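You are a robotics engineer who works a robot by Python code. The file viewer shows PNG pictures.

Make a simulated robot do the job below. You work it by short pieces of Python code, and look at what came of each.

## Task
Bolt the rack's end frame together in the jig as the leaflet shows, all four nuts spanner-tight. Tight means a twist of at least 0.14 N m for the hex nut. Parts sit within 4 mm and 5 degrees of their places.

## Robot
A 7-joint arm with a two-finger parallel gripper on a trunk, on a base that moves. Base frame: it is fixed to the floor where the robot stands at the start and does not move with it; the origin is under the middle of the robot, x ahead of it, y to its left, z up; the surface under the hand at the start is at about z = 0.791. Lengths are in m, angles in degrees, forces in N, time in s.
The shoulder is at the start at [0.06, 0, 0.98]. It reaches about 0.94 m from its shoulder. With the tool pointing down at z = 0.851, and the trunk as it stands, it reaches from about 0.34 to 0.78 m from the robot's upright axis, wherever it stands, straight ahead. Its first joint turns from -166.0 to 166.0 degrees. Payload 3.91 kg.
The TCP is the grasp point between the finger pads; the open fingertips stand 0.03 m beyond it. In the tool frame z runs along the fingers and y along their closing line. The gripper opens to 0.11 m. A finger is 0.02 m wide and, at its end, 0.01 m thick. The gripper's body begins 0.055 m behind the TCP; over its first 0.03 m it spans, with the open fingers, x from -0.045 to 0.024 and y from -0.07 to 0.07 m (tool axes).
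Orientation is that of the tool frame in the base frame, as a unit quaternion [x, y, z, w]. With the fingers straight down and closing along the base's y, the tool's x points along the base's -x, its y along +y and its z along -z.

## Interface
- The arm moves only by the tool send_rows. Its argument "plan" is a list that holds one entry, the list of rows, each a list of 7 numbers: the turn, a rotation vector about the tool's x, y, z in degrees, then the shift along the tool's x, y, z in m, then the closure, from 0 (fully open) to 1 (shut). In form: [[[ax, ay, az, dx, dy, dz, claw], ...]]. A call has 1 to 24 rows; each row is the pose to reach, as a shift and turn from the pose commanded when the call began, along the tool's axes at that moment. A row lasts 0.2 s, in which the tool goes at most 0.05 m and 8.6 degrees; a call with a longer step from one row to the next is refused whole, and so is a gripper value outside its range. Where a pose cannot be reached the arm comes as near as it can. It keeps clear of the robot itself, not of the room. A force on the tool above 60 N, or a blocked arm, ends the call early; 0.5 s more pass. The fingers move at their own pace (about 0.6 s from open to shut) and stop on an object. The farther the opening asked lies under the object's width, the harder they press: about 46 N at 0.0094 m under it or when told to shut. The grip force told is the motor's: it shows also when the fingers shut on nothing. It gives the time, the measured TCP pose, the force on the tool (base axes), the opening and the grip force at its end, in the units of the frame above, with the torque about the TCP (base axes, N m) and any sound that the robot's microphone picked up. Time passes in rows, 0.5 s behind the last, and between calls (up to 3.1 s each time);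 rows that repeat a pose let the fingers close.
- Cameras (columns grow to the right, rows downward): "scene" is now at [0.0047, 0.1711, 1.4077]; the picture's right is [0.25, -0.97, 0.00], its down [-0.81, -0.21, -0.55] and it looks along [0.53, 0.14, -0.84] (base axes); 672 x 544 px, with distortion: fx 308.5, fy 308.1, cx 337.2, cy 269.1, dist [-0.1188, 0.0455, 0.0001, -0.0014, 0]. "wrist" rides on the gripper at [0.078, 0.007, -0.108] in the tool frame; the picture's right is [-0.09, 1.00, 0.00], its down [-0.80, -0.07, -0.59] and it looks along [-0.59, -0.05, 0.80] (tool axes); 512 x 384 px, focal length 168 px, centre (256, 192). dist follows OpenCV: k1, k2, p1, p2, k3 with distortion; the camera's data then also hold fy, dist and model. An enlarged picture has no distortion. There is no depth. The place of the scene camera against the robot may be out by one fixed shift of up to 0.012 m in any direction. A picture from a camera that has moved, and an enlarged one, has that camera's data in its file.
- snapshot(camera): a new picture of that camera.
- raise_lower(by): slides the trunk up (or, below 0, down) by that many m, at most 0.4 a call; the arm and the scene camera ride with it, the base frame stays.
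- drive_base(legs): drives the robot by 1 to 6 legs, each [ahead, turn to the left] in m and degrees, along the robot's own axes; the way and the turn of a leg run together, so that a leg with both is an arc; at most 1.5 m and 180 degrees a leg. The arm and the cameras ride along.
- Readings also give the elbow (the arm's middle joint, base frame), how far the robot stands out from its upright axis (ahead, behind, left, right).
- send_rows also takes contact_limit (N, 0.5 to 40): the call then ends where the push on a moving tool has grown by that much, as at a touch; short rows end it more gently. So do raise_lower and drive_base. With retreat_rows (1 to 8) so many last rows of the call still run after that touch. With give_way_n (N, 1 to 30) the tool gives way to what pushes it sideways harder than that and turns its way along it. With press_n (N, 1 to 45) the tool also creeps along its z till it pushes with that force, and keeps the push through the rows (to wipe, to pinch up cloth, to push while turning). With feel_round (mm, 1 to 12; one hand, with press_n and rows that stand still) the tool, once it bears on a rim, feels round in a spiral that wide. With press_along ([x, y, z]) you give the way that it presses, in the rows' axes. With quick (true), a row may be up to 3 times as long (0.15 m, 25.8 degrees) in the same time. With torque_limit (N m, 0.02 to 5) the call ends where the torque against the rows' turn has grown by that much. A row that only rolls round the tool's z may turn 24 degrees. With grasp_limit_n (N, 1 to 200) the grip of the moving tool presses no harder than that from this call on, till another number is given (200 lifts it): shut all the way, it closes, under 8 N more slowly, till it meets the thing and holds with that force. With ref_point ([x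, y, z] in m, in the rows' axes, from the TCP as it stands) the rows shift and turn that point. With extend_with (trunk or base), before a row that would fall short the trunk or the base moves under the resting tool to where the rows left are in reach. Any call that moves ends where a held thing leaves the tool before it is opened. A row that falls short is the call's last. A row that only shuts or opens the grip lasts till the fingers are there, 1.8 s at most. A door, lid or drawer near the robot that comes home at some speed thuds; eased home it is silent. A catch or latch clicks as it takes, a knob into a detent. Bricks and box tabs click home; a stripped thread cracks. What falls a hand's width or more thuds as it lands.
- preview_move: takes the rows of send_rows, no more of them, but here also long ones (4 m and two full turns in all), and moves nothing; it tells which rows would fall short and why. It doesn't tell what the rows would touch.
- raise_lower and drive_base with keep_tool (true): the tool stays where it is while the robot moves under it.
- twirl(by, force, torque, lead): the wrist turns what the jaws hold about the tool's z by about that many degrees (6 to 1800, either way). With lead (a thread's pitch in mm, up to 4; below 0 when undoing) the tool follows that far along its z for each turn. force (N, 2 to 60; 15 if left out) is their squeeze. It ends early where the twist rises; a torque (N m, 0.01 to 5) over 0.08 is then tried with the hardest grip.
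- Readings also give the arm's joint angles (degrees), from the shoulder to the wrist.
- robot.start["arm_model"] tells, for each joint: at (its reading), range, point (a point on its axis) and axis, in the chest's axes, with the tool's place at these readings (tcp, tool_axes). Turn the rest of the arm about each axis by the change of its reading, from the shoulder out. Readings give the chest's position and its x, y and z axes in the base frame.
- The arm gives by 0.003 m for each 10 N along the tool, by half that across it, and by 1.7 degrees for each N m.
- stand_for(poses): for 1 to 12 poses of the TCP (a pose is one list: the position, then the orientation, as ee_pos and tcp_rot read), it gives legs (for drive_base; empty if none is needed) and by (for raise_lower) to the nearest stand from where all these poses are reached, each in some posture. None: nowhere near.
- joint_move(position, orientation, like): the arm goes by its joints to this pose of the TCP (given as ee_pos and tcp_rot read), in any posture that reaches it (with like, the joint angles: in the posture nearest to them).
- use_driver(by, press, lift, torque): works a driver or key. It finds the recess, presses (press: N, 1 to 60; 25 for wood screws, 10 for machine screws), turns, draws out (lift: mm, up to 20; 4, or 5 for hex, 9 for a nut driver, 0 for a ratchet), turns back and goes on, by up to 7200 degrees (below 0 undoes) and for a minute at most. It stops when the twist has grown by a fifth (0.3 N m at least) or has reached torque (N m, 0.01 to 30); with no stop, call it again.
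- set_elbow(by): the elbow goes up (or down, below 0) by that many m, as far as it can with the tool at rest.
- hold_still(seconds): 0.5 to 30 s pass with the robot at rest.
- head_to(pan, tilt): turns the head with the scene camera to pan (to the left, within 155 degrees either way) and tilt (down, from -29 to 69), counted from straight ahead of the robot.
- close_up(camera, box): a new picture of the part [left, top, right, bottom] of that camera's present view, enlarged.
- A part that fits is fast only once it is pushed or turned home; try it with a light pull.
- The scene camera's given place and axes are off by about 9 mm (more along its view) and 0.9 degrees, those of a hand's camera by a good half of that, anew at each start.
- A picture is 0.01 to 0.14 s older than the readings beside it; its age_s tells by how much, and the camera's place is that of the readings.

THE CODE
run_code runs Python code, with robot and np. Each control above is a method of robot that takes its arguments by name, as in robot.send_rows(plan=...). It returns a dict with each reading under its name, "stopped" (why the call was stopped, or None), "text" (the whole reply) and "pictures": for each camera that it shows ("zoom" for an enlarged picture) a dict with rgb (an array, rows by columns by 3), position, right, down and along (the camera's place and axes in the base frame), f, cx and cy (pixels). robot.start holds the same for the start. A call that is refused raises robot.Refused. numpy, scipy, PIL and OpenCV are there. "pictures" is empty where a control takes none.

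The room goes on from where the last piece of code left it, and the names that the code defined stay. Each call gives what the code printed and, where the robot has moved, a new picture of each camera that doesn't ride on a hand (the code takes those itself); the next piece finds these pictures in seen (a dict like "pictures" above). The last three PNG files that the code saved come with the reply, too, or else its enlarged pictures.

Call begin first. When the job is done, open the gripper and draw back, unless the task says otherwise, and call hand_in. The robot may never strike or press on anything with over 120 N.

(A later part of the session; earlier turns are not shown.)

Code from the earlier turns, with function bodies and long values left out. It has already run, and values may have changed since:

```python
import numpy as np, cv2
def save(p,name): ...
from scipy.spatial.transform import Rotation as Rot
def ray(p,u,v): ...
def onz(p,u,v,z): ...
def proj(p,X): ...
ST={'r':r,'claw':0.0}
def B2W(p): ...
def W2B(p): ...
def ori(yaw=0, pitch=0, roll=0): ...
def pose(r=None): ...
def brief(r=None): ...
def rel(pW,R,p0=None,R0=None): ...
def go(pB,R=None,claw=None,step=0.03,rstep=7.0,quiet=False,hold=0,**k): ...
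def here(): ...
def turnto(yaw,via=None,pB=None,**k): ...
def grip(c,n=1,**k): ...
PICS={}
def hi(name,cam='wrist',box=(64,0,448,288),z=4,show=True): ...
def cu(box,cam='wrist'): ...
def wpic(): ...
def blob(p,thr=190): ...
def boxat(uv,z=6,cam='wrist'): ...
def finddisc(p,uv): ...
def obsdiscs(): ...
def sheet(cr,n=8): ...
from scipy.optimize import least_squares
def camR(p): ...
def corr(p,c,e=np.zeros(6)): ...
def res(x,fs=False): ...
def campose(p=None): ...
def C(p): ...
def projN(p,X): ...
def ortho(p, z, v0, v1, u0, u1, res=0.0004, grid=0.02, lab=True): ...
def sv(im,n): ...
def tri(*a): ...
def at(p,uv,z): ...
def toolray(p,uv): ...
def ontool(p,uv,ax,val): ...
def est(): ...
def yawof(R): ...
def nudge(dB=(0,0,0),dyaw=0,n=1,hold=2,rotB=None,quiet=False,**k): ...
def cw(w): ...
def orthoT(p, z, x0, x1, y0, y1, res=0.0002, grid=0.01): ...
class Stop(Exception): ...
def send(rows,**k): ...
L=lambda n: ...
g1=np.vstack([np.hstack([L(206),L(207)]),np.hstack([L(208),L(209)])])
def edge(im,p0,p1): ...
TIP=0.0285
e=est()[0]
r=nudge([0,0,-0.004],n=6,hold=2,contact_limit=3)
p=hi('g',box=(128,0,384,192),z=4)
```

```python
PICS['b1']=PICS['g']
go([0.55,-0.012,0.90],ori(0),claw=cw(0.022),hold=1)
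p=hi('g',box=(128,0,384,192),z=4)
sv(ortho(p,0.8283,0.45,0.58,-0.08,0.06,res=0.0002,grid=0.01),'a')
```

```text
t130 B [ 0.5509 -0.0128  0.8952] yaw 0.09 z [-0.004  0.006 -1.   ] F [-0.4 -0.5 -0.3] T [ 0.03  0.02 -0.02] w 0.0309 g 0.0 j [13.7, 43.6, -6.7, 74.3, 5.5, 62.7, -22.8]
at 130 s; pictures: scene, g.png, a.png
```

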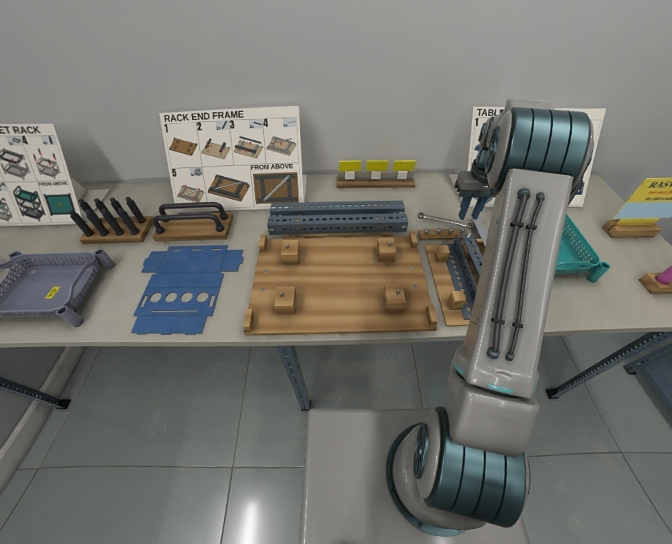

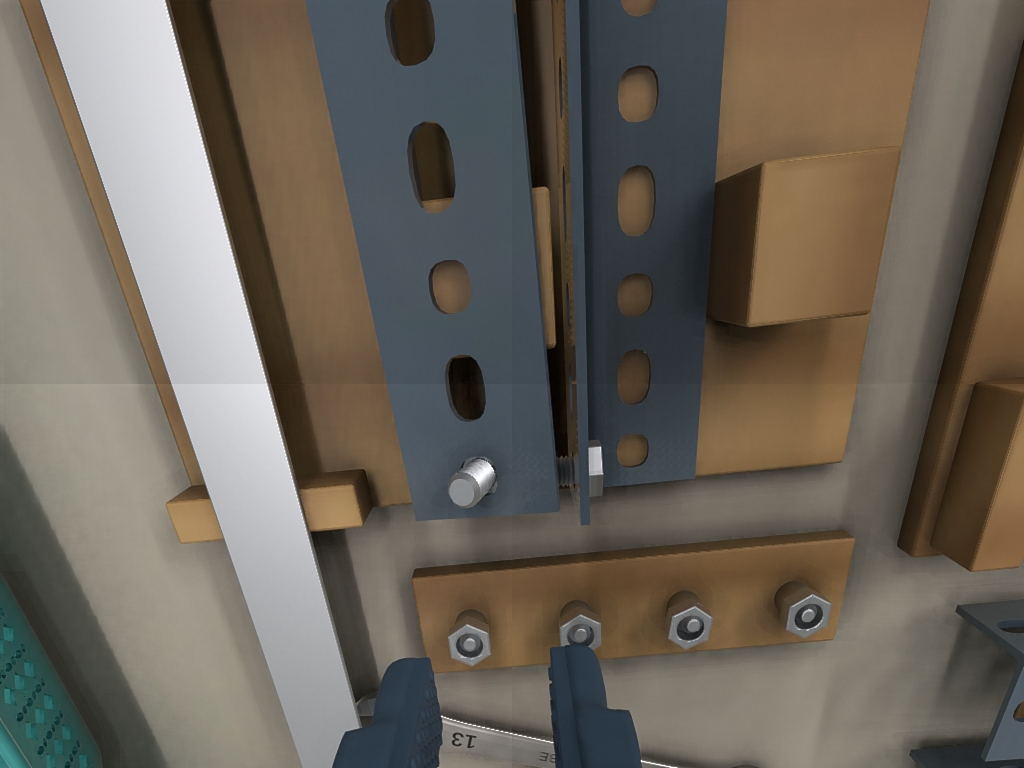

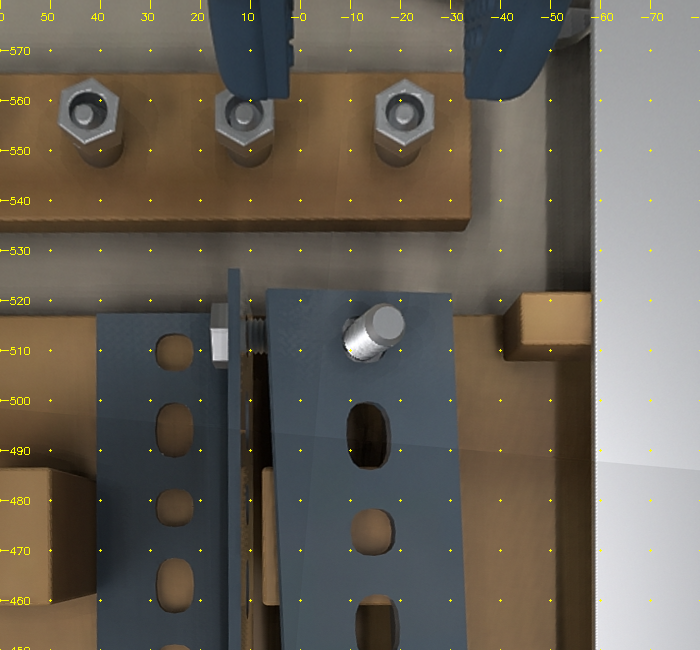

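```python
def tcpfor(tipB,R,L=TIP): return np.array(tipB)-W2B(R.apply([0,0,L]))
def tipnow():
    e,R=est(); return e+W2B(R.apply([0,0,TIP]))
def fine(pB,R,tol=0.0012,it=2,**k):
    for i in range(it):
        e,Re=est(); d=np.array(pB)-e
        if np.linalg.norm(d)<tol: break
        nudge(d,quiet=True,**k)
    e,Re=est(); print('fine err mm',((e-np.array(pB))*1000).round(1),'deg',np.degrees(W2B((Re*R.inv()).as_rotvec())).round(2))
R=ori(0,0,-14)
tip=np.array([0.512,-0.0138,0.832])
go(tcpfor(tip,R,TIP+0.015),R,step=0.015,hold=1)
fine(tcpfor(tip,R,TIP+0.015),R)
r=nudge(tcpfor(tip,R)-est()[0],n=6,contact_limit=4)
print(tipnow())
if not r['stopped']:
    grip(1.0,n=6,grasp_limit_n=30)
    p=hi('g0',box=(128,96,384,192),z=4)
    r=nudge([0,0,0.003],n=3)
    print(ST['r'].get('mean force'))
    R2=ori(0,0,-5); 
    r=go(tcpfor([0.512,-0.0245,0.835],R2),R2,step=0.002,rstep=1.2,hold=2,contact_limit=10)
    print(ST['r'].get('mean force'),tipnow())
    p=hi('g',box=(128,96,384,192),z=4)
```

```text
t131 B [ 0.5123 -0.0257  0.8754] yaw 0.06 z [-0.001  0.239 -0.971] F [-1.2  0.4 -1.3] T [-0.01 -0.01 -0.02] w 0.022 g 0.1 j [23.9, 43.2, -0.7, 79.4, 14.3, 64.3, -33.1] 
fine err mm [-0.7 -1.3 -1.5] deg [-0.22 -0.05  0.06]
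t134 B [ 0.5113 -0.0199  0.8605] yaw 0.06 z [-0.001  0.239 -0.971] F [ 0.2  1.  -0.1] T [0.   0.07 0.  ] w 0.022 g 0.1 j [23.6, 43.9, -0.5, 80.8, 14.5, 62.2, -33.2] 
[ 0.51093561 -0.01308517  0.83296912]
t136 B [ 0.5113 -0.02    0.8604] yaw 0.06 z [-0.001  0.239 -0.971] F [-1.  -0.5  0.7] T [-0.01  0.   -0.04] w 0.0071 g 39.3 j [23.6, 43.9, -0.5, 80.7, 14.5, 62.2, -33.2] 
t138 B [ 0.5119 -0.02    0.862 ] yaw 0.16 z [ 0.001  0.239 -0.971] F [ 0.2 -0.4 -2.4] T [-0.   -0.07  0.  ] w 0.0069 g 39.2 j [23.6, 43.8, -0.5, 80.8, 14.5, 62.2, -33.2] 
[-0.12, -0.17, -2.1]
t140 B [ 0.5124 -0.028   0.8643] yaw -0.35 z [-0.     0.094 -0.996] F [-0.  -0.2 -1.8] T [ 0.02 -0.   -0.06] w 0.0069 g 39.4 j [19.1, 42.0, -4.4, 82.8, 9.2, 57.7, -28.7] 
[0.41, -0.14, -1.6] [ 0.511916   -0.0254536   0.83645065]
at 140 s; pictures: scene, g0.png, g.png
```

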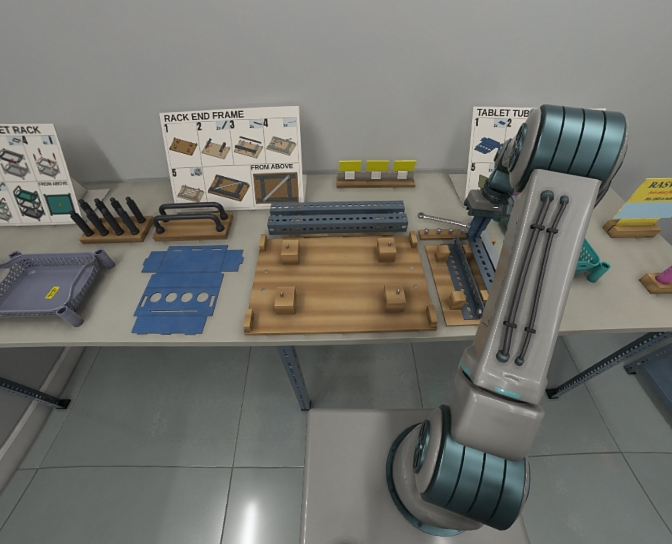

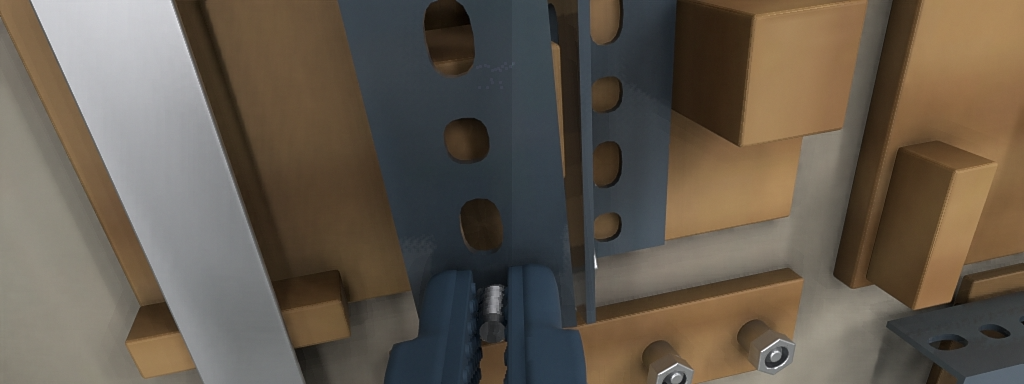

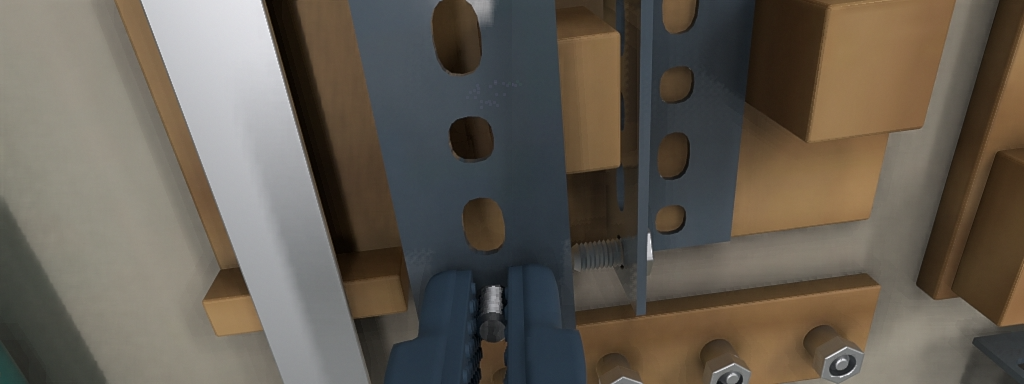

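```python
r=nudge([0,0,-0.006],n=8,hold=2,contact_limit=3)
grip(cw(0.016),n=3)
nudge([0,0,0.04],n=4,hold=0)
go([0.42,-0.022,0.93],ori(0),claw=cw(0.08),hold=1,grasp_limit_n=200)
p=hi('b2',box=(128,0,384,192),z=4)
sv(ortho(p,0.8283,0.29,0.50,-0.09,0.09,res=0.00025,grid=0.01),'a')
go([0.42,-0.07,0.93],ori(0),hold=1)
p=hi('b3',box=(192,0,448,192),z=4)
```

```text
t142 B [ 0.511  -0.0288  0.8589] yaw -0.23 z [-0.002  0.092 -0.996] F [ 0.3  0.2 -0.5] T [0.06 0.02 0.04] w 0.0069 g 39.6 j [19.1, 42.4, -4.4, 83.0, 9.2, 57.2, -28.9] 
t143 B [ 0.5109 -0.0289  0.8594] yaw -0.23 z [-0.003  0.082 -0.997] F [-0.1 -0.3  1.3] T [ 0.03  0.01 -0.01] w 0.016 g 0.1 j [18.8, 42.3, -4.6, 83.2, 8.8, 57.0, -28.6] 
t144 B [ 0.5111 -0.0269  0.8991] yaw -0.23 z [-0.003  0.082 -0.997] F [-0.5  0.6 -0.5] T [ 0.   -0.04 -0.01] w 0.0161 g 0.1 j [18.6, 39.4, -4.8, 81.3, 8.4, 61.7, -27.9] 
t146 B [ 0.4189 -0.0236  0.9285] yaw -0.02 z [ 0.003  0.01  -1.   ] F [-0.1 -0.9  0.6] T [0.02 0.01 0.01] w 0.0799 g 0.1 j [18.3, 24.9, -7.2, 101.3, 4.4, 54.1, -29.0] 
t146 B [ 0.4223 -0.0696  0.9314] yaw -0.02 z [ 0.004 -0.002 -1.   ] F [-0.1  0.6 -0.8] T [-0.05 -0.    0.03] w 0.0799 g 0.1 j [22.2, 27.8, -7.9, 96.3, 4.4, 56.1, -33.3]
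at 146 s; pictures: scene, b2.png, a.png, b3.png
```

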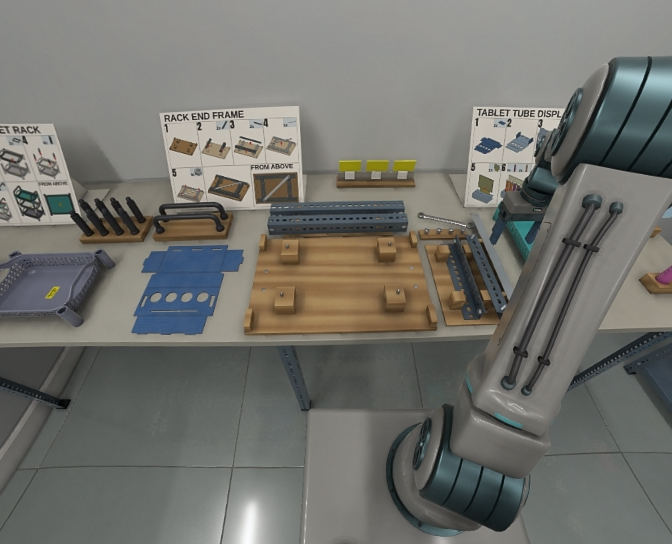

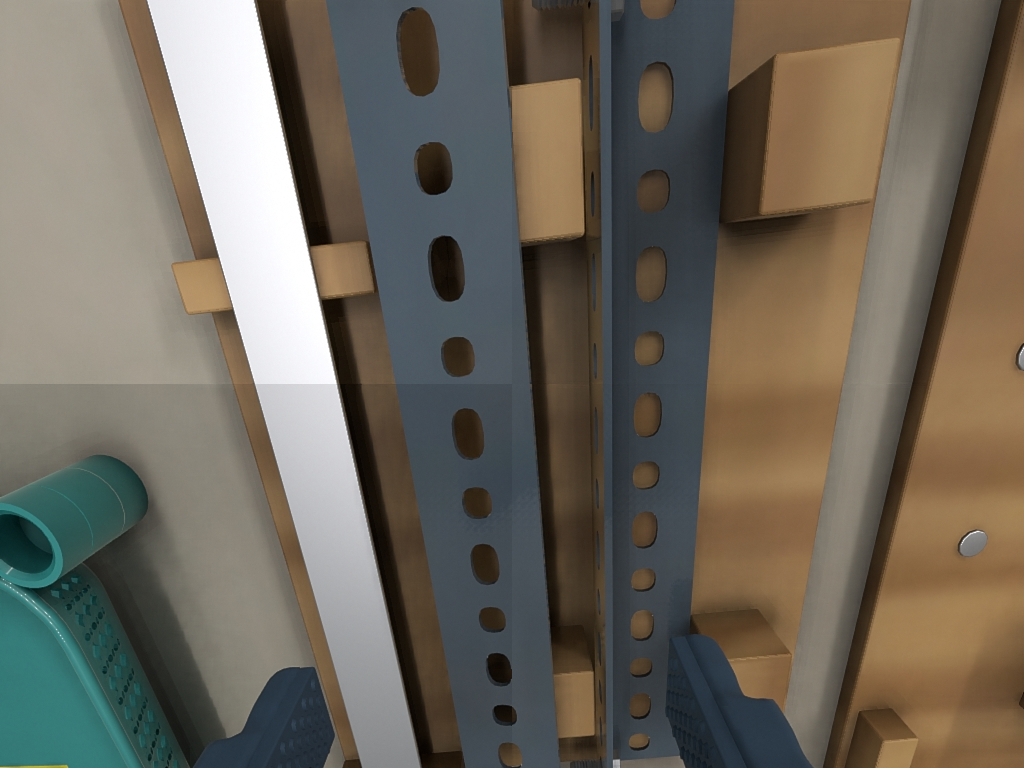

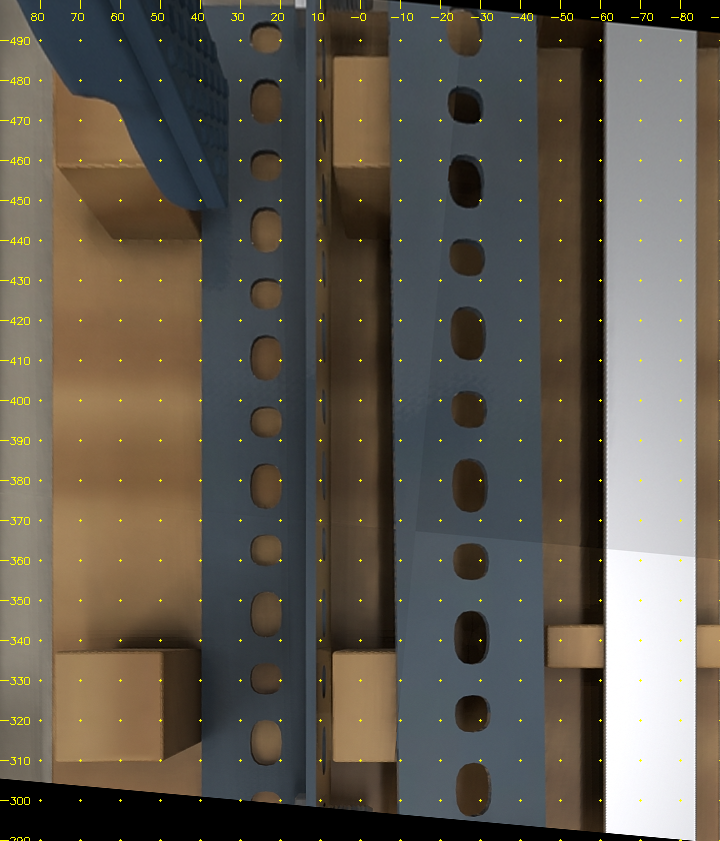

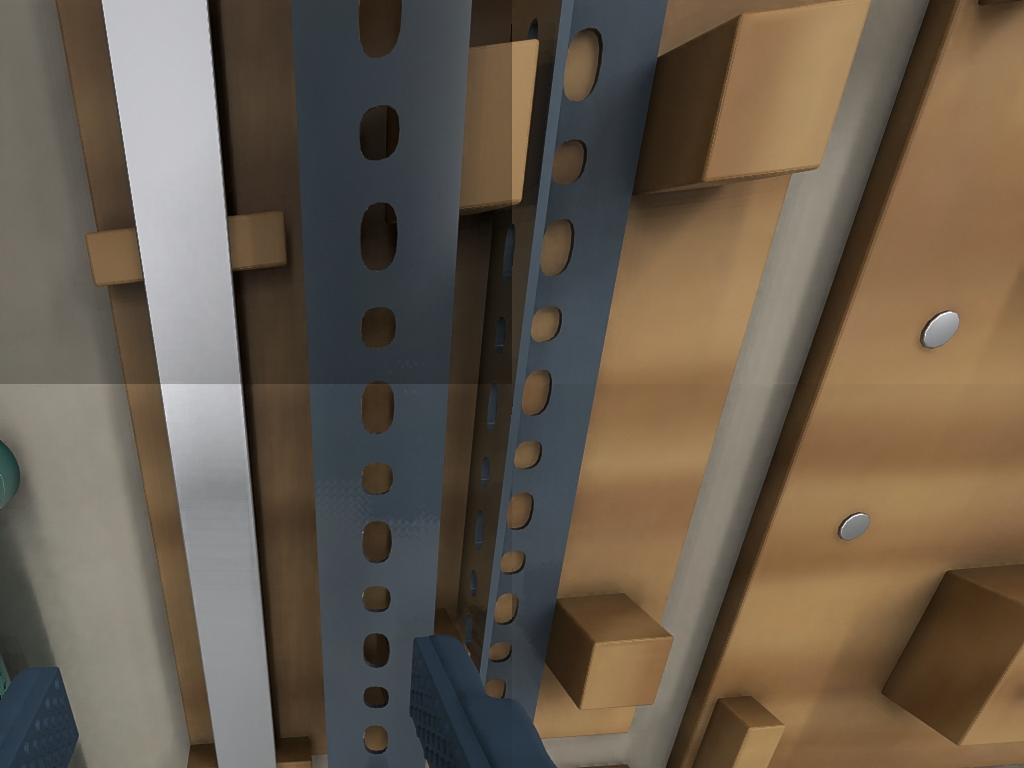

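```python
R=ori(0.7,0,-5)
top=np.array([0.3975,-0.0272,0.8283])
go(tcpfor(top,R,TIP+0.012),R,claw=cw(0.0445),step=0.015,hold=2)
fine(tcpfor(top,R,TIP+0.008),R,tol=0.0008,it=3)
p=hi('g',box=(192,96,320,192),z=4)
r=nudge(tcpfor(top,R,TIP-0.026)-est()[0],n=12,contact_limit=4)
print(tipnow())
p=hi('g0',box=(192,96,320,192),z=4)
```

```text
t148 B [ 0.3984 -0.03    0.8679] yaw 0.93 z [-0.008  0.081 -0.997] F [-0.5 -0.2  0.6] T [0.02 0.02 0.02] w 0.0448 g 0.1 j [23.3, 28.9, -4.9, 106.4, 8.5, 47.7, -36.2] 
fine err mm [ 0.8 -1.5  0.8] deg [-0.33  0.31  0.24]
t153 B [ 0.3976 -0.0285  0.831 ] yaw 0.93 z [-0.008  0.081 -0.997] F [ 0.3 -0.2  0.3] T [-0.   -0.02 -0.02] w 0.0448 g 0.1 j [23.7, 32.6, -4.3, 107.9, 9.3, 42.5, -37.0] 
[ 0.39705299 -0.02650104  0.8022331 ]
at 153 s; pictures: scene, g.png, g0.png
```

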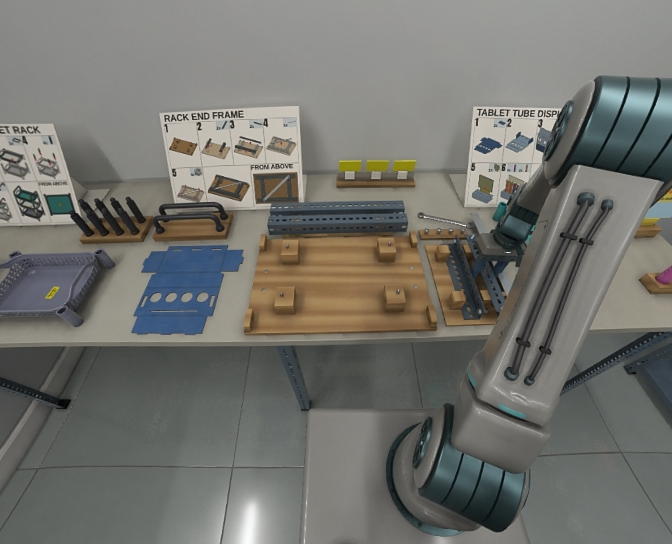

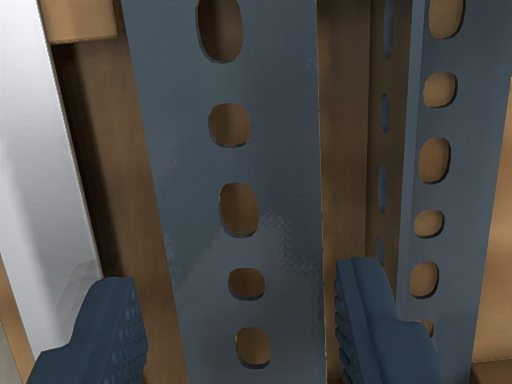

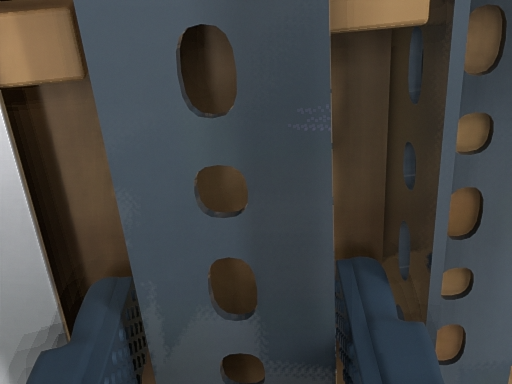

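```python
def edgept(n,x,y,w=8): return edge(PICS[n]['rgb'],(x-w,y),(x+w,y))
print('corner',tri(('b2',edgept('b2',398,400)),('b3',edgept('b3',311,372))))
print('free',tri(('b2',edgept('b2',532,390)),('b3',edgept('b3',451,375))))
go(est()[0]+[0,-0.0003,0],ori(0.7,0,-6.5),hold=1)
grip(1.0,n=4)
def hold_meas(tag):
    p=hi('m',box=(192,0,320,192),z=4,show=False); im=p['rgb']
    PICS['m_'+tag]=p
    if tag!='0':
        ref=PICS['m_0']['rgb']
    out=[]
    for y in (150,550):
        g=cv2.GaussianBlur(im.astype(np.float32),(0,0),1)
        xl=XL(y); xr=XR(y)
        out+=[edge(im,(xl-14,y),(xl+14,y))[0],edge(im,(xr-14,y),(xr+14,y))[0]]
    print(tag,np.round(out,2),ST['r']['gripper_width'],ST['r'].get('mean force'))
p=hi('g',box=(192,0,320,192),z=4)
nudge([0,0,0.004],n=3,hold=3); print(ST['r'].get('mean force'))
p=hi('g1',box=(192,0,320,192),z=4,show=False)
ST['r']=robot.hold_still(seconds=10); brief(); print(ST['r'].get('mean force'))
p=hi('g2',box=(192,0,320,192),z=4,show=False)
sv(np.hstack([PICS['g1']['rgb'],PICS['g2']['rgb']]),'a')
```

```text
corner (array([ 0.3678, -0.0448,  0.8327]), [0.0, 0.0])
free (array([ 0.3695, -0.0087,  0.8394]), [1.52, 1.52])
t154 B [ 0.3947 -0.0287  0.8297] yaw 0.55 z [ 0.005  0.118 -0.993] F [ 0.1  1.1 -0.1] T [-0.02  0.02  0.01] w 0.0448 g 0.0 j [25.6, 32.7, -3.1, 107.8, 11.1, 43.2, -38.8] 
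t155 B [ 0.3947 -0.0288  0.8299] yaw 0.44 z [ 0.005  0.116 -0.993] F [ 0.7 -0.5  1. ] T [-0.05  0.02  0.02] w 0.0373 g 45.8 j [25.5, 32.7, -3.1, 107.8, 11.1, 43.2, -38.7] 
t156 B [ 0.3965 -0.0298  0.8336] yaw 0.67 z [ 0.003  0.116 -0.993] F [-0.1 -0.1 -2.7] T [0.03 0.01 0.  ] w 0.0373 g 46.2 j [25.6, 32.5, -3.1, 107.5, 11.1, 43.8, -38.7] 
[-0.13, 0.09, -3.16]
t166 B [ 0.3965 -0.0299  0.8335] yaw 0.56 z [ 0.003  0.116 -0.993] F [-0.2  0.4 -3.1] T [0.02 0.03 0.02] w 0.0373 g 45.6 j [25.6, 32.5, -3.1, 107.5, 11.1, 43.8, -38.7] 
[0.1, 0.13, -3.4]
at 166 s; pictures: scene, g.png, a.png
```

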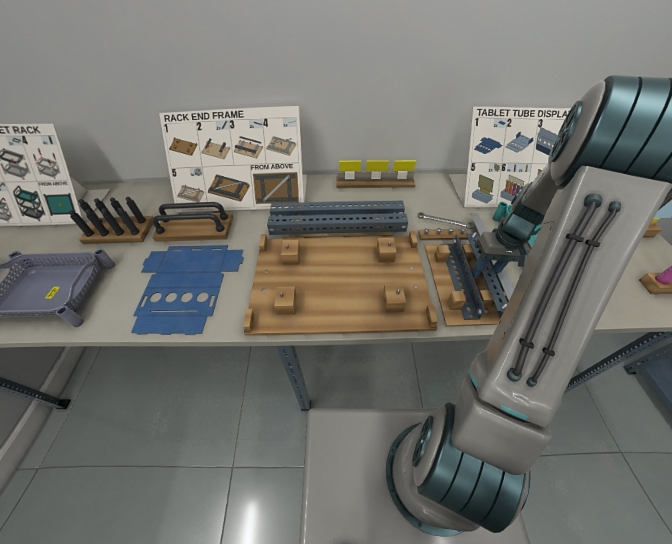

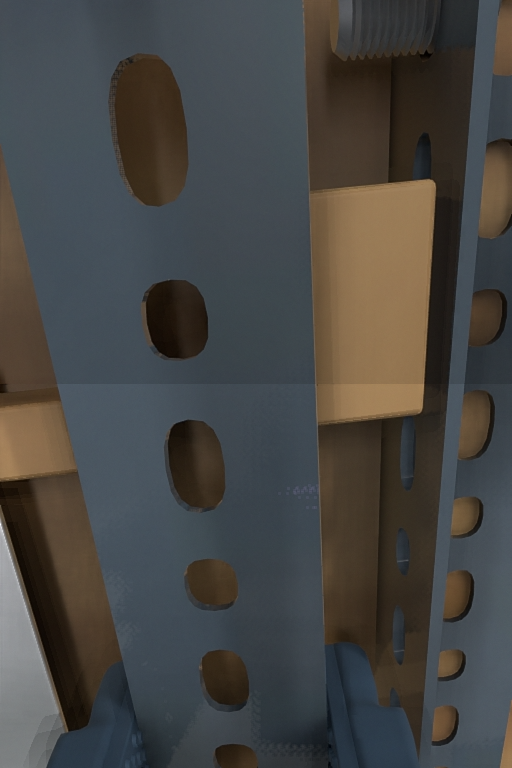

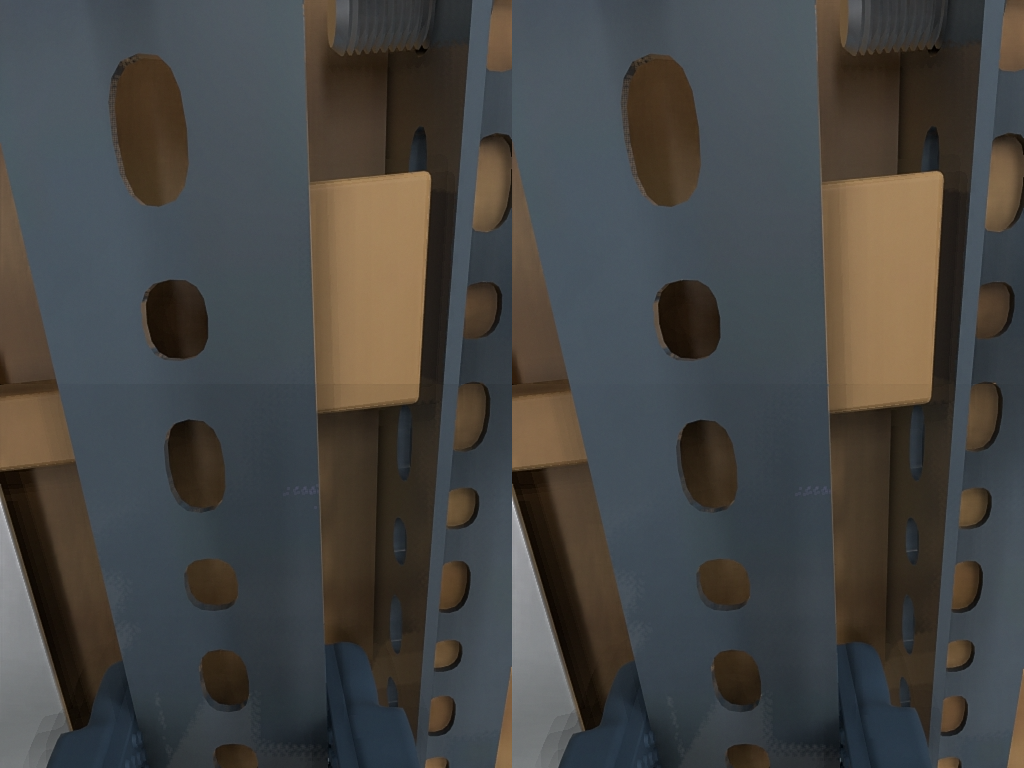

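```python
PITCH=0.019
def slot(cx,L,W=0.009,n=40,pw=2.6):
    t=np.linspace(0,2*np.pi,n,endpoint=False)
    x=np.sign(np.cos(t))*np.abs(np.cos(t))**(2/pw)*L/2; y=np.sign(np.sin(t))*np.abs(np.sin(t))**(2/pw)*W/2
    nx=np.sign(x)*np.abs(x/(L/2))**(pw-1)/(L/2); ny=np.sign(y)*np.abs(y/(W/2))**(pw-1)/(W/2); nn=np.hypot(nx,ny)
    return np.c_[x+cx,y,0*x],np.c_[nx/nn,ny/nn,0*x]
def toolcam(p):
    p=C(p); Ri=p['tR'].inv(); q=dict(p); q['position']=Ri.apply(p['position']-p['tp'])
    for k in('right','down','along'): q[k]=Ri.apply(p[k])
    return q
def basecam(p):
    p=C(p); q=dict(p); q['position']=W2B(p['position'])
    for k in('right','down','along'): q[k]=W2B(p[k])
    return q
def edgesearch(f,uv,nrm,w):
    s_=np.arange(-w,w+0.01,0.5)
    X=uv[:,0,None]+nrm[:,0,None]*s_; Y=uv[:,1,None]+nrm[:,1,None]*s_
    v=cv2.remap(f,X.astype(np.float32),Y.astype(np.float32),cv2.INTER_LINEAR)
    g=np.linalg.norm(np.gradient(v,axis=1),axis=2); k=np.argmax(g,1); gm=g.max(1)
    wt=np.clip(g-0.6*gm[:,None],0,None)*(np.abs(np.arange(len(s_))[None]-k[:,None])<=4)
    off=(wt*s_).sum(1)/np.maximum(wt.sum(1),1e-9)
    H,W=f.shape[:2]
    ok=(X.min(1)>1)&(X.max(1)<W-2)&(Y.min(1)>1)&(Y.max(1)<H-2)&(k>1)&(k<len(s_)-2)&(gm>1.0)
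    return off,ok
def fitmodel(q,model,x0,sig,ws=(10,6,4,3),draw=None):
    # model(x,campos)-> P,N (points, outward normals) in q's frame
    f=cv2.GaussianBlur(q['rgb'].astype(np.float32),(0,0),1.0); x=np.array(x0,float); x0=x.copy(); sig=np.array(sig,float)
    for w in ws:
        P,N,sel=model(x,q['position'],None)
        uv=np.stack(projN(q,P),1); n2=np.stack(projN(q,P+1e-4*N),1)-uv
        T=np.cross(N,np.array([0,0,1.])); t2=np.stack(projN(q,P+1e-4*T),1)-uv; nr=np.c_[-t2[:,1],t2[:,0]]; nr/=np.linalg.norm(nr,axis=1)[:,None]
        off,ok=edgesearch(f,uv,nr,w); tg=uv+nr*off[:,None]
        def rs(z):
            P,N,_=model(x0+z*sig,q['position'],sel); u=np.stack(projN(q,P),1)
            return np.r_[((u-tg)*nr).sum(1)[ok],z*0.5]
        s=least_squares(rs,(x-x0)/sig,loss='soft_l1',f_scale=0.7); x=x0+s.x*sig
    rr=s.fun[:ok.sum()]
    if draw:
        im=q['rgb'].copy(); P,N,_=model(x,q['position'],sel)
        for u in np.stack(projN(q,P),1):
            if np.all(np.abs(u)<5000): cv2.circle(im,(int(round(u[0])),int(round(u[1]))),1,(255,0,0),-1)
        sv(im,draw)
    return x,float(np.median(np.abs(rr))),int(ok.sum())
def anglemodel(ks,longeven,xr,updir=-1):
    # x: pos3, rot3(deg), W, holeW, Lshort, Llong, thick ; local x along the part, local z up*updir
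    def m(x,cam,sel):
        R=Rot.from_rotvec(x[3:6],degrees=True); Ps=[];Ns=[];K=[]
        for k in ks:
            P,N=slot(k*PITCH,x[9] if (k%2==0)==longeven else x[8],x[7]); Ps.append(P);Ns.append(-N);K+=[1]*len(P)
        xs=np.linspace(*xr,50)
        for sg in(1,-1):
            Ps.append(np.c_[xs,0*xs+sg*x[6]/2,0*xs]);Ns.append(np.tile([0,sg,0.],(50,1)));K+=[0]*50
        P=np.vstack(Ps);N=np.vstack(Ns);K=np.array(K)
        if sel is None: sel=((cam-(R.apply(P)+x[:3]))*R.apply(N)).sum(1)>0
        P=P.copy(); P[sel,2]-=updir*x[10]
        return R.apply(P)+x[:3],R.apply(N),sel
    return m
pA=dict(PICS['tip']); 
pA=dict(PICS['g1']); pA['rgb']=g1; pA['cx']=512.; pA['cy']=768.
SIG=[.003,.003,.004,6,2,2,1e-5,.001,.001,.001,.001]
x,e,n=fitmodel(toolcam(pA),anglemodel(range(0,6),False,(0.025,0.1)),[-0.0015,0,0.008,0,0,0,.038,.009,.009,.013,.002],SIG,draw='a')
print(x.round(4),e,n)
x,e,n=fitmodel(toolcam(PICS['g2']),anglemodel(range(1,6),False,(0.02,0.1)),[-0.0015,0,0.001,0,0,0,.038,.009,.009,.013,.002],SIG,ws=(14,10,6,4,3),draw='b')
print(x.round(4),e,n)
```

```text
[-5.0000e-04  1.0000e-04  7.9000e-03 -1.9641e+00  9.5130e-01 -9.2600e-02
  3.8000e-02  9.4000e-03  9.2000e-03  1.3600e-02  1.8000e-03] 0.33351832399046416 327
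[-2.2000e-03  1.0000e-04  1.0000e-03 -5.1932e+00 -1.0100e-01 -5.6000e-03
  3.7900e-02  8.6000e-03  9.2000e-03  1.3500e-02  4.0000e-04] 0.3919934615133429 280
at 166 s; pictures: a.png, b.png
```

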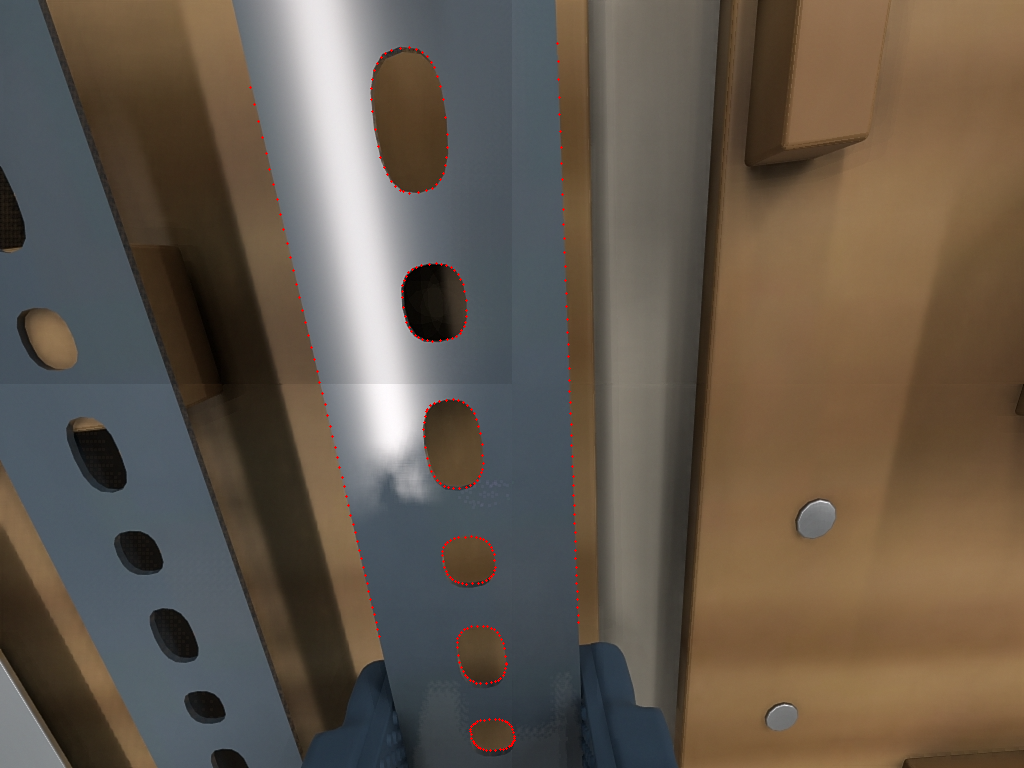

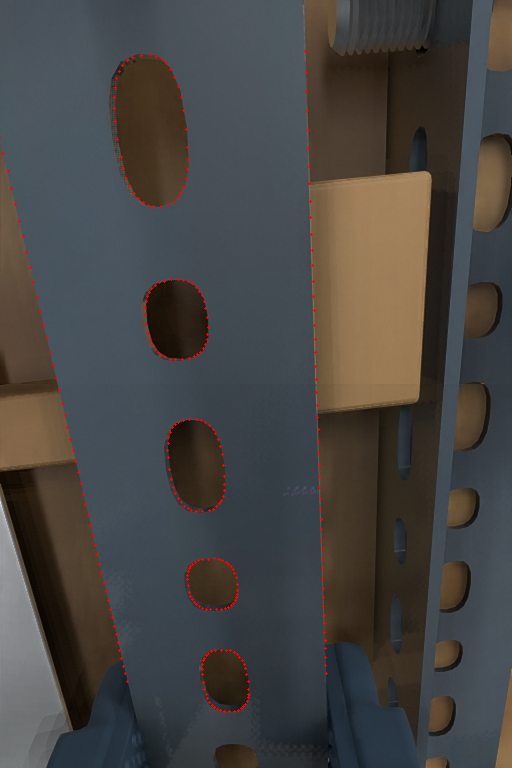

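```python
SIGF=[.003,.003,.004,10,2,2,1e-6,1e-6,1e-6,1e-6,1e-6]
DIM=[.038,.0093,.0093,.0135,.002]
for r0 in (-4,-9,-14):
    x,e,n=fitmodel(toolcam(PICS['g2']),anglemodel(range(1,6),False,(0.02,0.1)),[-0.0022,0,0.001,r0,0,0]+DIM,SIGF,ws=(5,3,2.5,2),draw='b')
    print('held',x[:3].round(4),x[3:6].round(2),e,n)
for nme in('b2','b3'):
  for r0 in (5,10,15):
    x,e,n=fitmodel(basecam(PICS[nme]),anglemodel(range(-5,4),False,(-0.09,0.06),1),[0.3975,-0.0272,0.830,r0,0,0.7]+DIM,SIGF,ws=(8,5,3,2),draw='a')
    print(nme,x[:3].round(4),x[3:6].round(2),e,n)
z=cu([215,40,279,88]); sv(cv2.resize(z['rgb'],None,fx=1.5,fy=1.5),'c')
```

```text
held [-0.0022 -0.0001  0.0017] [-7.65  0.62  0.03] 0.4814846689770702 264
held [-0.0022 -0.0001  0.0017] [-7.64  0.64  0.04] 0.48587098574470783 261
held [-0.0022 -0.0001  0.0018] [-10.38   0.58   0.05] 0.3480142482862868 227
b2 [ 0.3977 -0.0272  0.829 ] [13.16  0.13  0.65] 0.21247465771814886 373
b2 [ 0.3977 -0.0272  0.829 ] [13.18  0.16  0.65] 0.223586212579641 375
b2 [ 0.3977 -0.0272  0.829 ] [13.18  0.15  0.65] 0.2245871155290297 374
b3 [ 0.3977 -0.0253  0.8297] [ 4.57 -0.32  0.73] 0.3460824097364252 422
b3 [ 0.3977 -0.0255  0.8295] [13.89  0.    0.74] 0.19614551899496113 428
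b3 [ 0.3977 -0.0255  0.8295] [13.9   0.02  0.74] 0.19289832048211092 429
at 166 s; pictures: b.png, a.png, c.png
```

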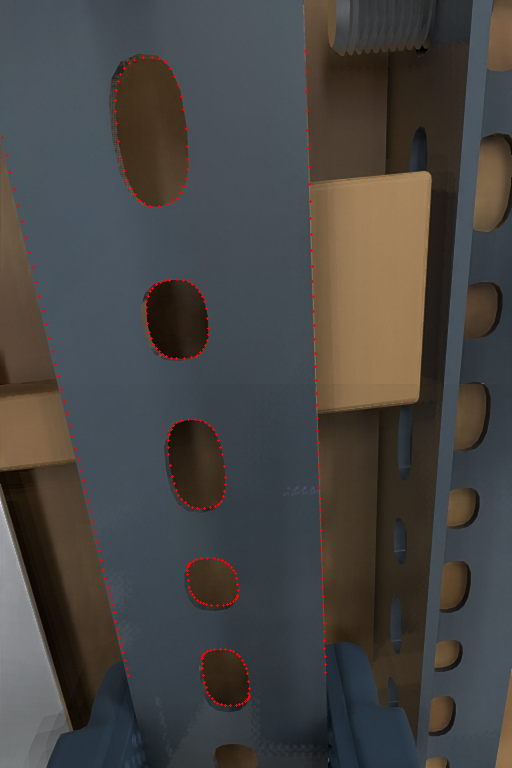

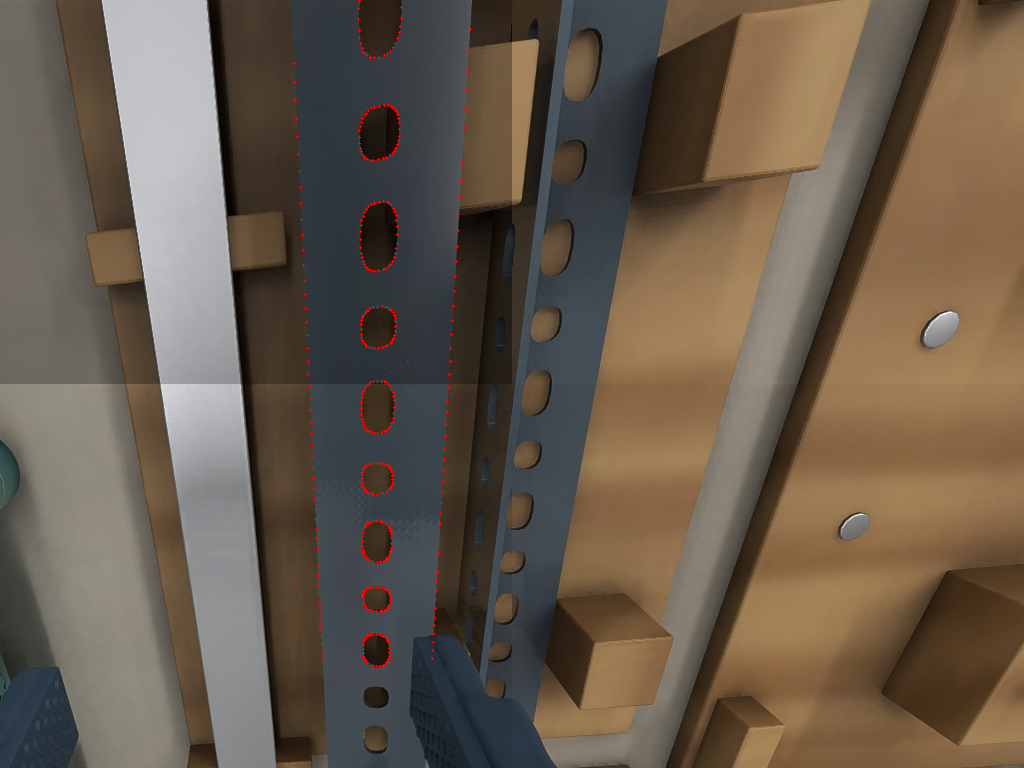

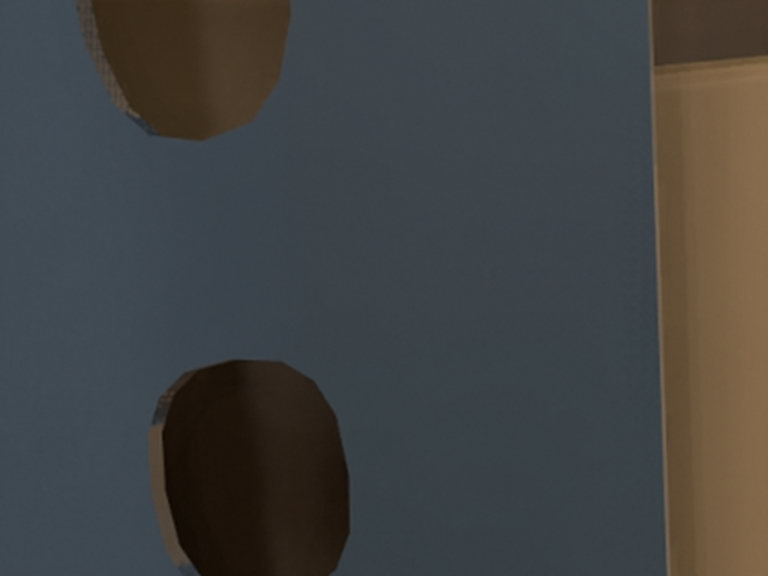

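```python
r=nudge([0,0,-0.005],n=6,hold=1,contact_limit=4)
grip(cw(0.0415),n=3)
p=hi('g',box=(192,0,320,192),z=4,show=False)
for r0 in (8,14,18):
    x,e,n=fitmodel(basecam(p),anglemodel(range(-5,0),False,(-0.1,-0.02),1),[0.3975,-0.0275,0.829,r0,0,0.7]+DIM,SIGF,ws=(14,8,5,3,2),draw='a')
    print(x[:3].round(4),x[3:6].round(2),e,n)
print(tipnow(),est()[0])
```

```text
t168 B [ 0.3973 -0.0285  0.8303] yaw 0.55 z [ 0.005  0.114 -0.993] F [-0.8  0.   2.2] T [-0.01  0.17  0.02] w 0.0373 g 45.7 j [25.4, 32.9, -3.1, 107.5, 11.0, 43.3, -38.5] 
t169 B [ 0.3977 -0.0277  0.829 ] yaw 0.56 z [ 0.003  0.114 -0.993] F [-0.3 -0.7 -0.2] T [ 0.01 -0.01  0.  ] w 0.0411 g 0.0 j [25.4, 33.0, -3.1, 107.6, 11.0, 43.1, -38.5] 
[ 0.3996 -0.0266  0.8284] [13.    0.25  0.63] 0.3477613510757077 266
[ 0.3996 -0.0266  0.8283] [12.99  0.34  0.62] 0.4046173513027661 269
[ 0.3996 -0.0266  0.8282] [13.04  0.4   0.61] 0.4107478850822487 269
[ 0.39758676 -0.02460033  0.80056742] [ 0.39750362 -0.02785735  0.82888058]
at 169 s; pictures: scene, a.png
```

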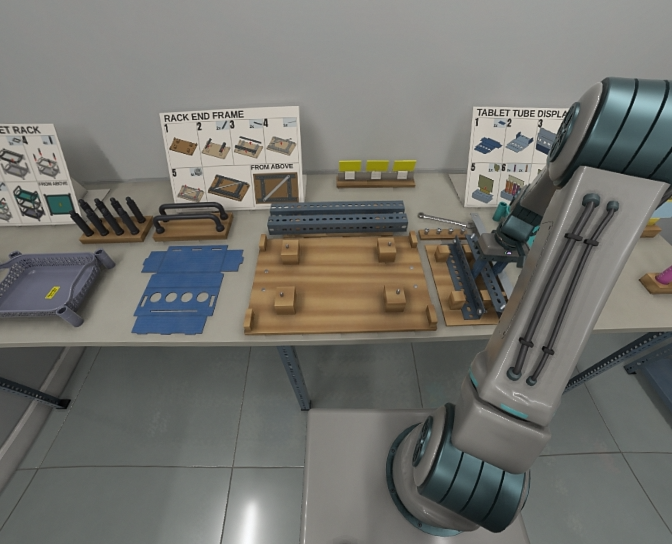

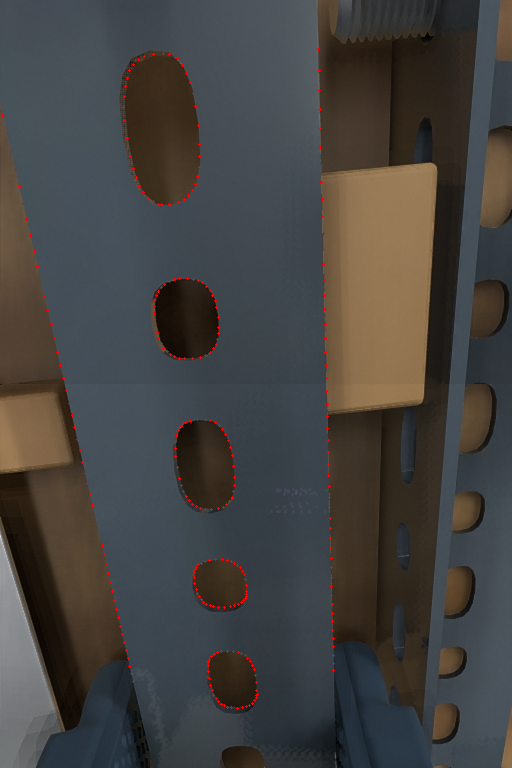

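```python
r=nudge([0.0015,0.0005,0.0005],rotB=[7.5,0,0],n=8,hold=2,contact_limit=6)
grip(1.0,n=4)
nudge([0,-0.001,0.005],n=3,hold=3); print(ST['r'].get('mean force'))
def heldfit(x0=(-0.001,0,0.001,0,0,0),ks=range(1,6),longeven=False,draw='a',name='h'):
    p=hi(name,box=(128,0,384,192),z=4,show=False); best=None
    for dr in (0,-5):
        xx=list(x0); xx[3]+=dr
        x,e,n=fitmodel(toolcam(p),anglemodel(ks,longeven,(0.02,0.1)),xx+DIM,SIGF,ws=(16,10,6,3,2),draw=draw)
        print('held',x[:3].round(4),x[3:6].round(2),round(e,2),n)
        if best is None or e/n<best[1]: best=(x,e/n)
    return best[0]
H=heldfit()
```

```text
t171 B [ 0.3981 -0.0275  0.8306] yaw 0.45 z [ 0.007  0.244 -0.97 ] F [ 0.5 -0.7  0.6] T [-0.02  0.01  0.02] w 0.0411 g 0.1 j [30.9, 34.8, 0.5, 104.8, 15.9, 49.0, -44.0] 
t172 B [ 0.3982 -0.0275  0.8304] yaw 0.61 z [ 0.001  0.245 -0.97 ] F [ 0.3 -0.8  0.6] T [-0.08  0.3  -0.01] w 0.0379 g 45.5 j [30.7, 34.8, 0.4, 104.6, 15.7, 49.2, -43.7] 
t174 B [ 0.3985 -0.0276  0.8317] yaw 0.49 z [ 0.001  0.247 -0.969] F [-0.7  0.7 -3.4] T [ 0.01  0.02 -0.03] w 0.0379 g 46.2 j [30.8, 34.6, 0.4, 104.5, 15.7, 49.6, -43.7] 
[-0.03, 0.25, -3.63]
held [-0.0018  0.0001  0.0019] [-0.53  0.67  0.16] 0.31 274
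held [-0.0018  0.0001  0.002 ] [-0.51  0.68  0.16] 0.31 275
at 174 s; pictures: scene, a.png
```

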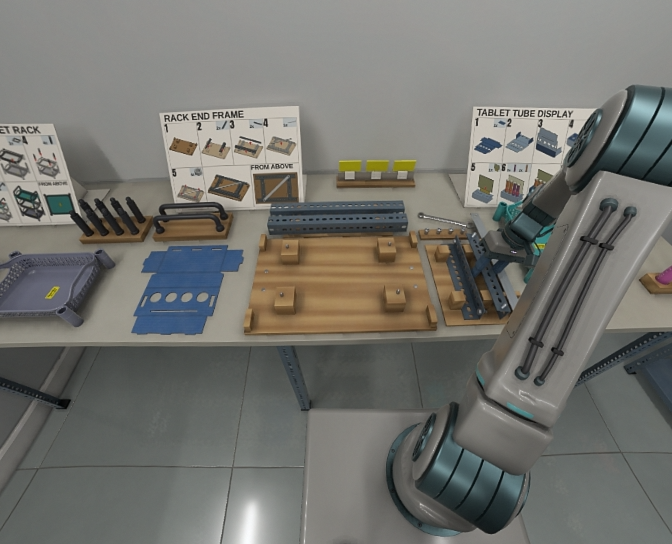

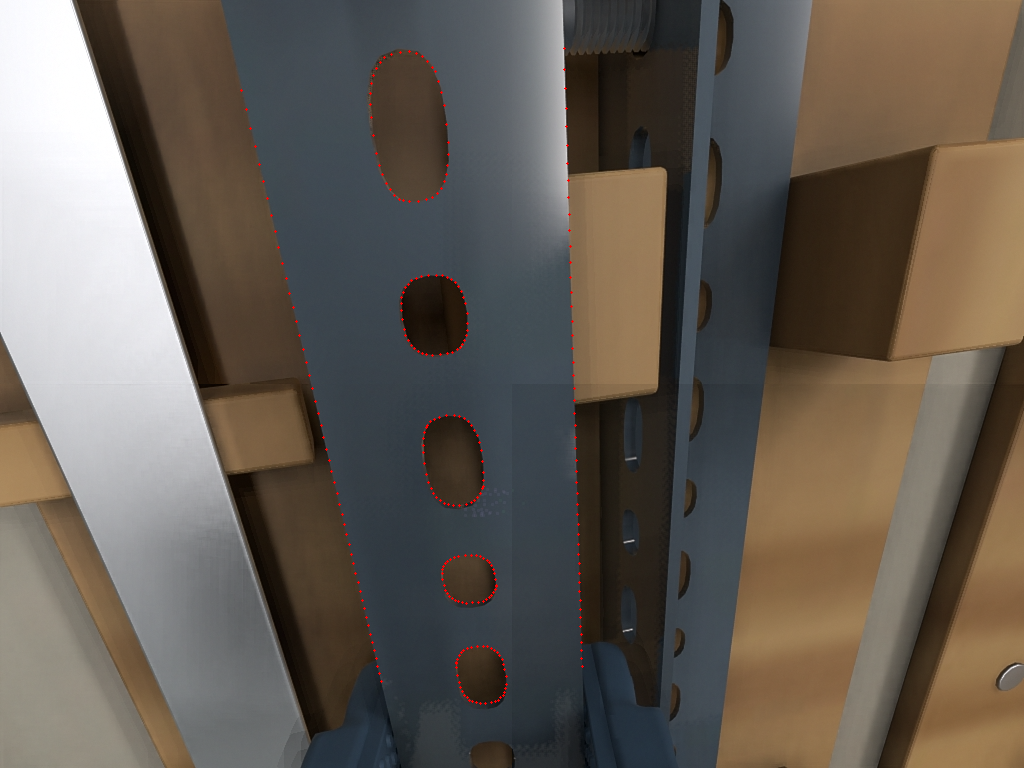

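```python
go([0.3985,-0.024,0.848],ori(0.3,0,-7),step=0.003,rstep=1.5)
go([0.400,-0.020,0.876],ori(0,0,0),step=0.004,rstep=1.5,hold=1)
print(ST['r'].get('mean force'))
go([0.405,0.2076,0.876],ori(0),step=0.012,hold=2)
H=heldfit()
sv(PICS['h']['rgb'],'b')
```

```text
t175 B [ 0.3991 -0.0258  0.8506] yaw 0.46 z [-0.003  0.122 -0.992] F [-0.2 -0.5 -3. ] T [0.   0.   0.03] w 0.0379 g 45.7 j [25.2, 30.8, -3.0, 106.6, 10.3, 46.6, -37.3] 
t177 B [ 0.4004 -0.0194  0.8753] yaw -0.13 z [ 0.  0. -1.] F [-0.1  0.  -2.7] T [ 0.01 -0.02  0.02] w 0.0379 g 46.0 j [18.9, 26.9, -6.6, 108.6, 4.3, 44.8, -29.5] 
None
t181 B [0.4032 0.2073 0.8761] yaw -0.13 z [ 0.  0. -1.] F [ 0.6  0.2 -3.1] T [0.01 0.01 0.01] w 0.0379 g 45.8 j [-6.2, 21.5, -2.7, 117.4, 1.6, 41.1, 1.0] 
held [-0.0018  0.0001  0.0021] [-0.1   0.69  0.17] 0.3 276
held [-0.0018  0.0001  0.0021] [-0.11  0.69  0.17] 0.3 276
at 181 s; pictures: scene, a.png, b.png
```

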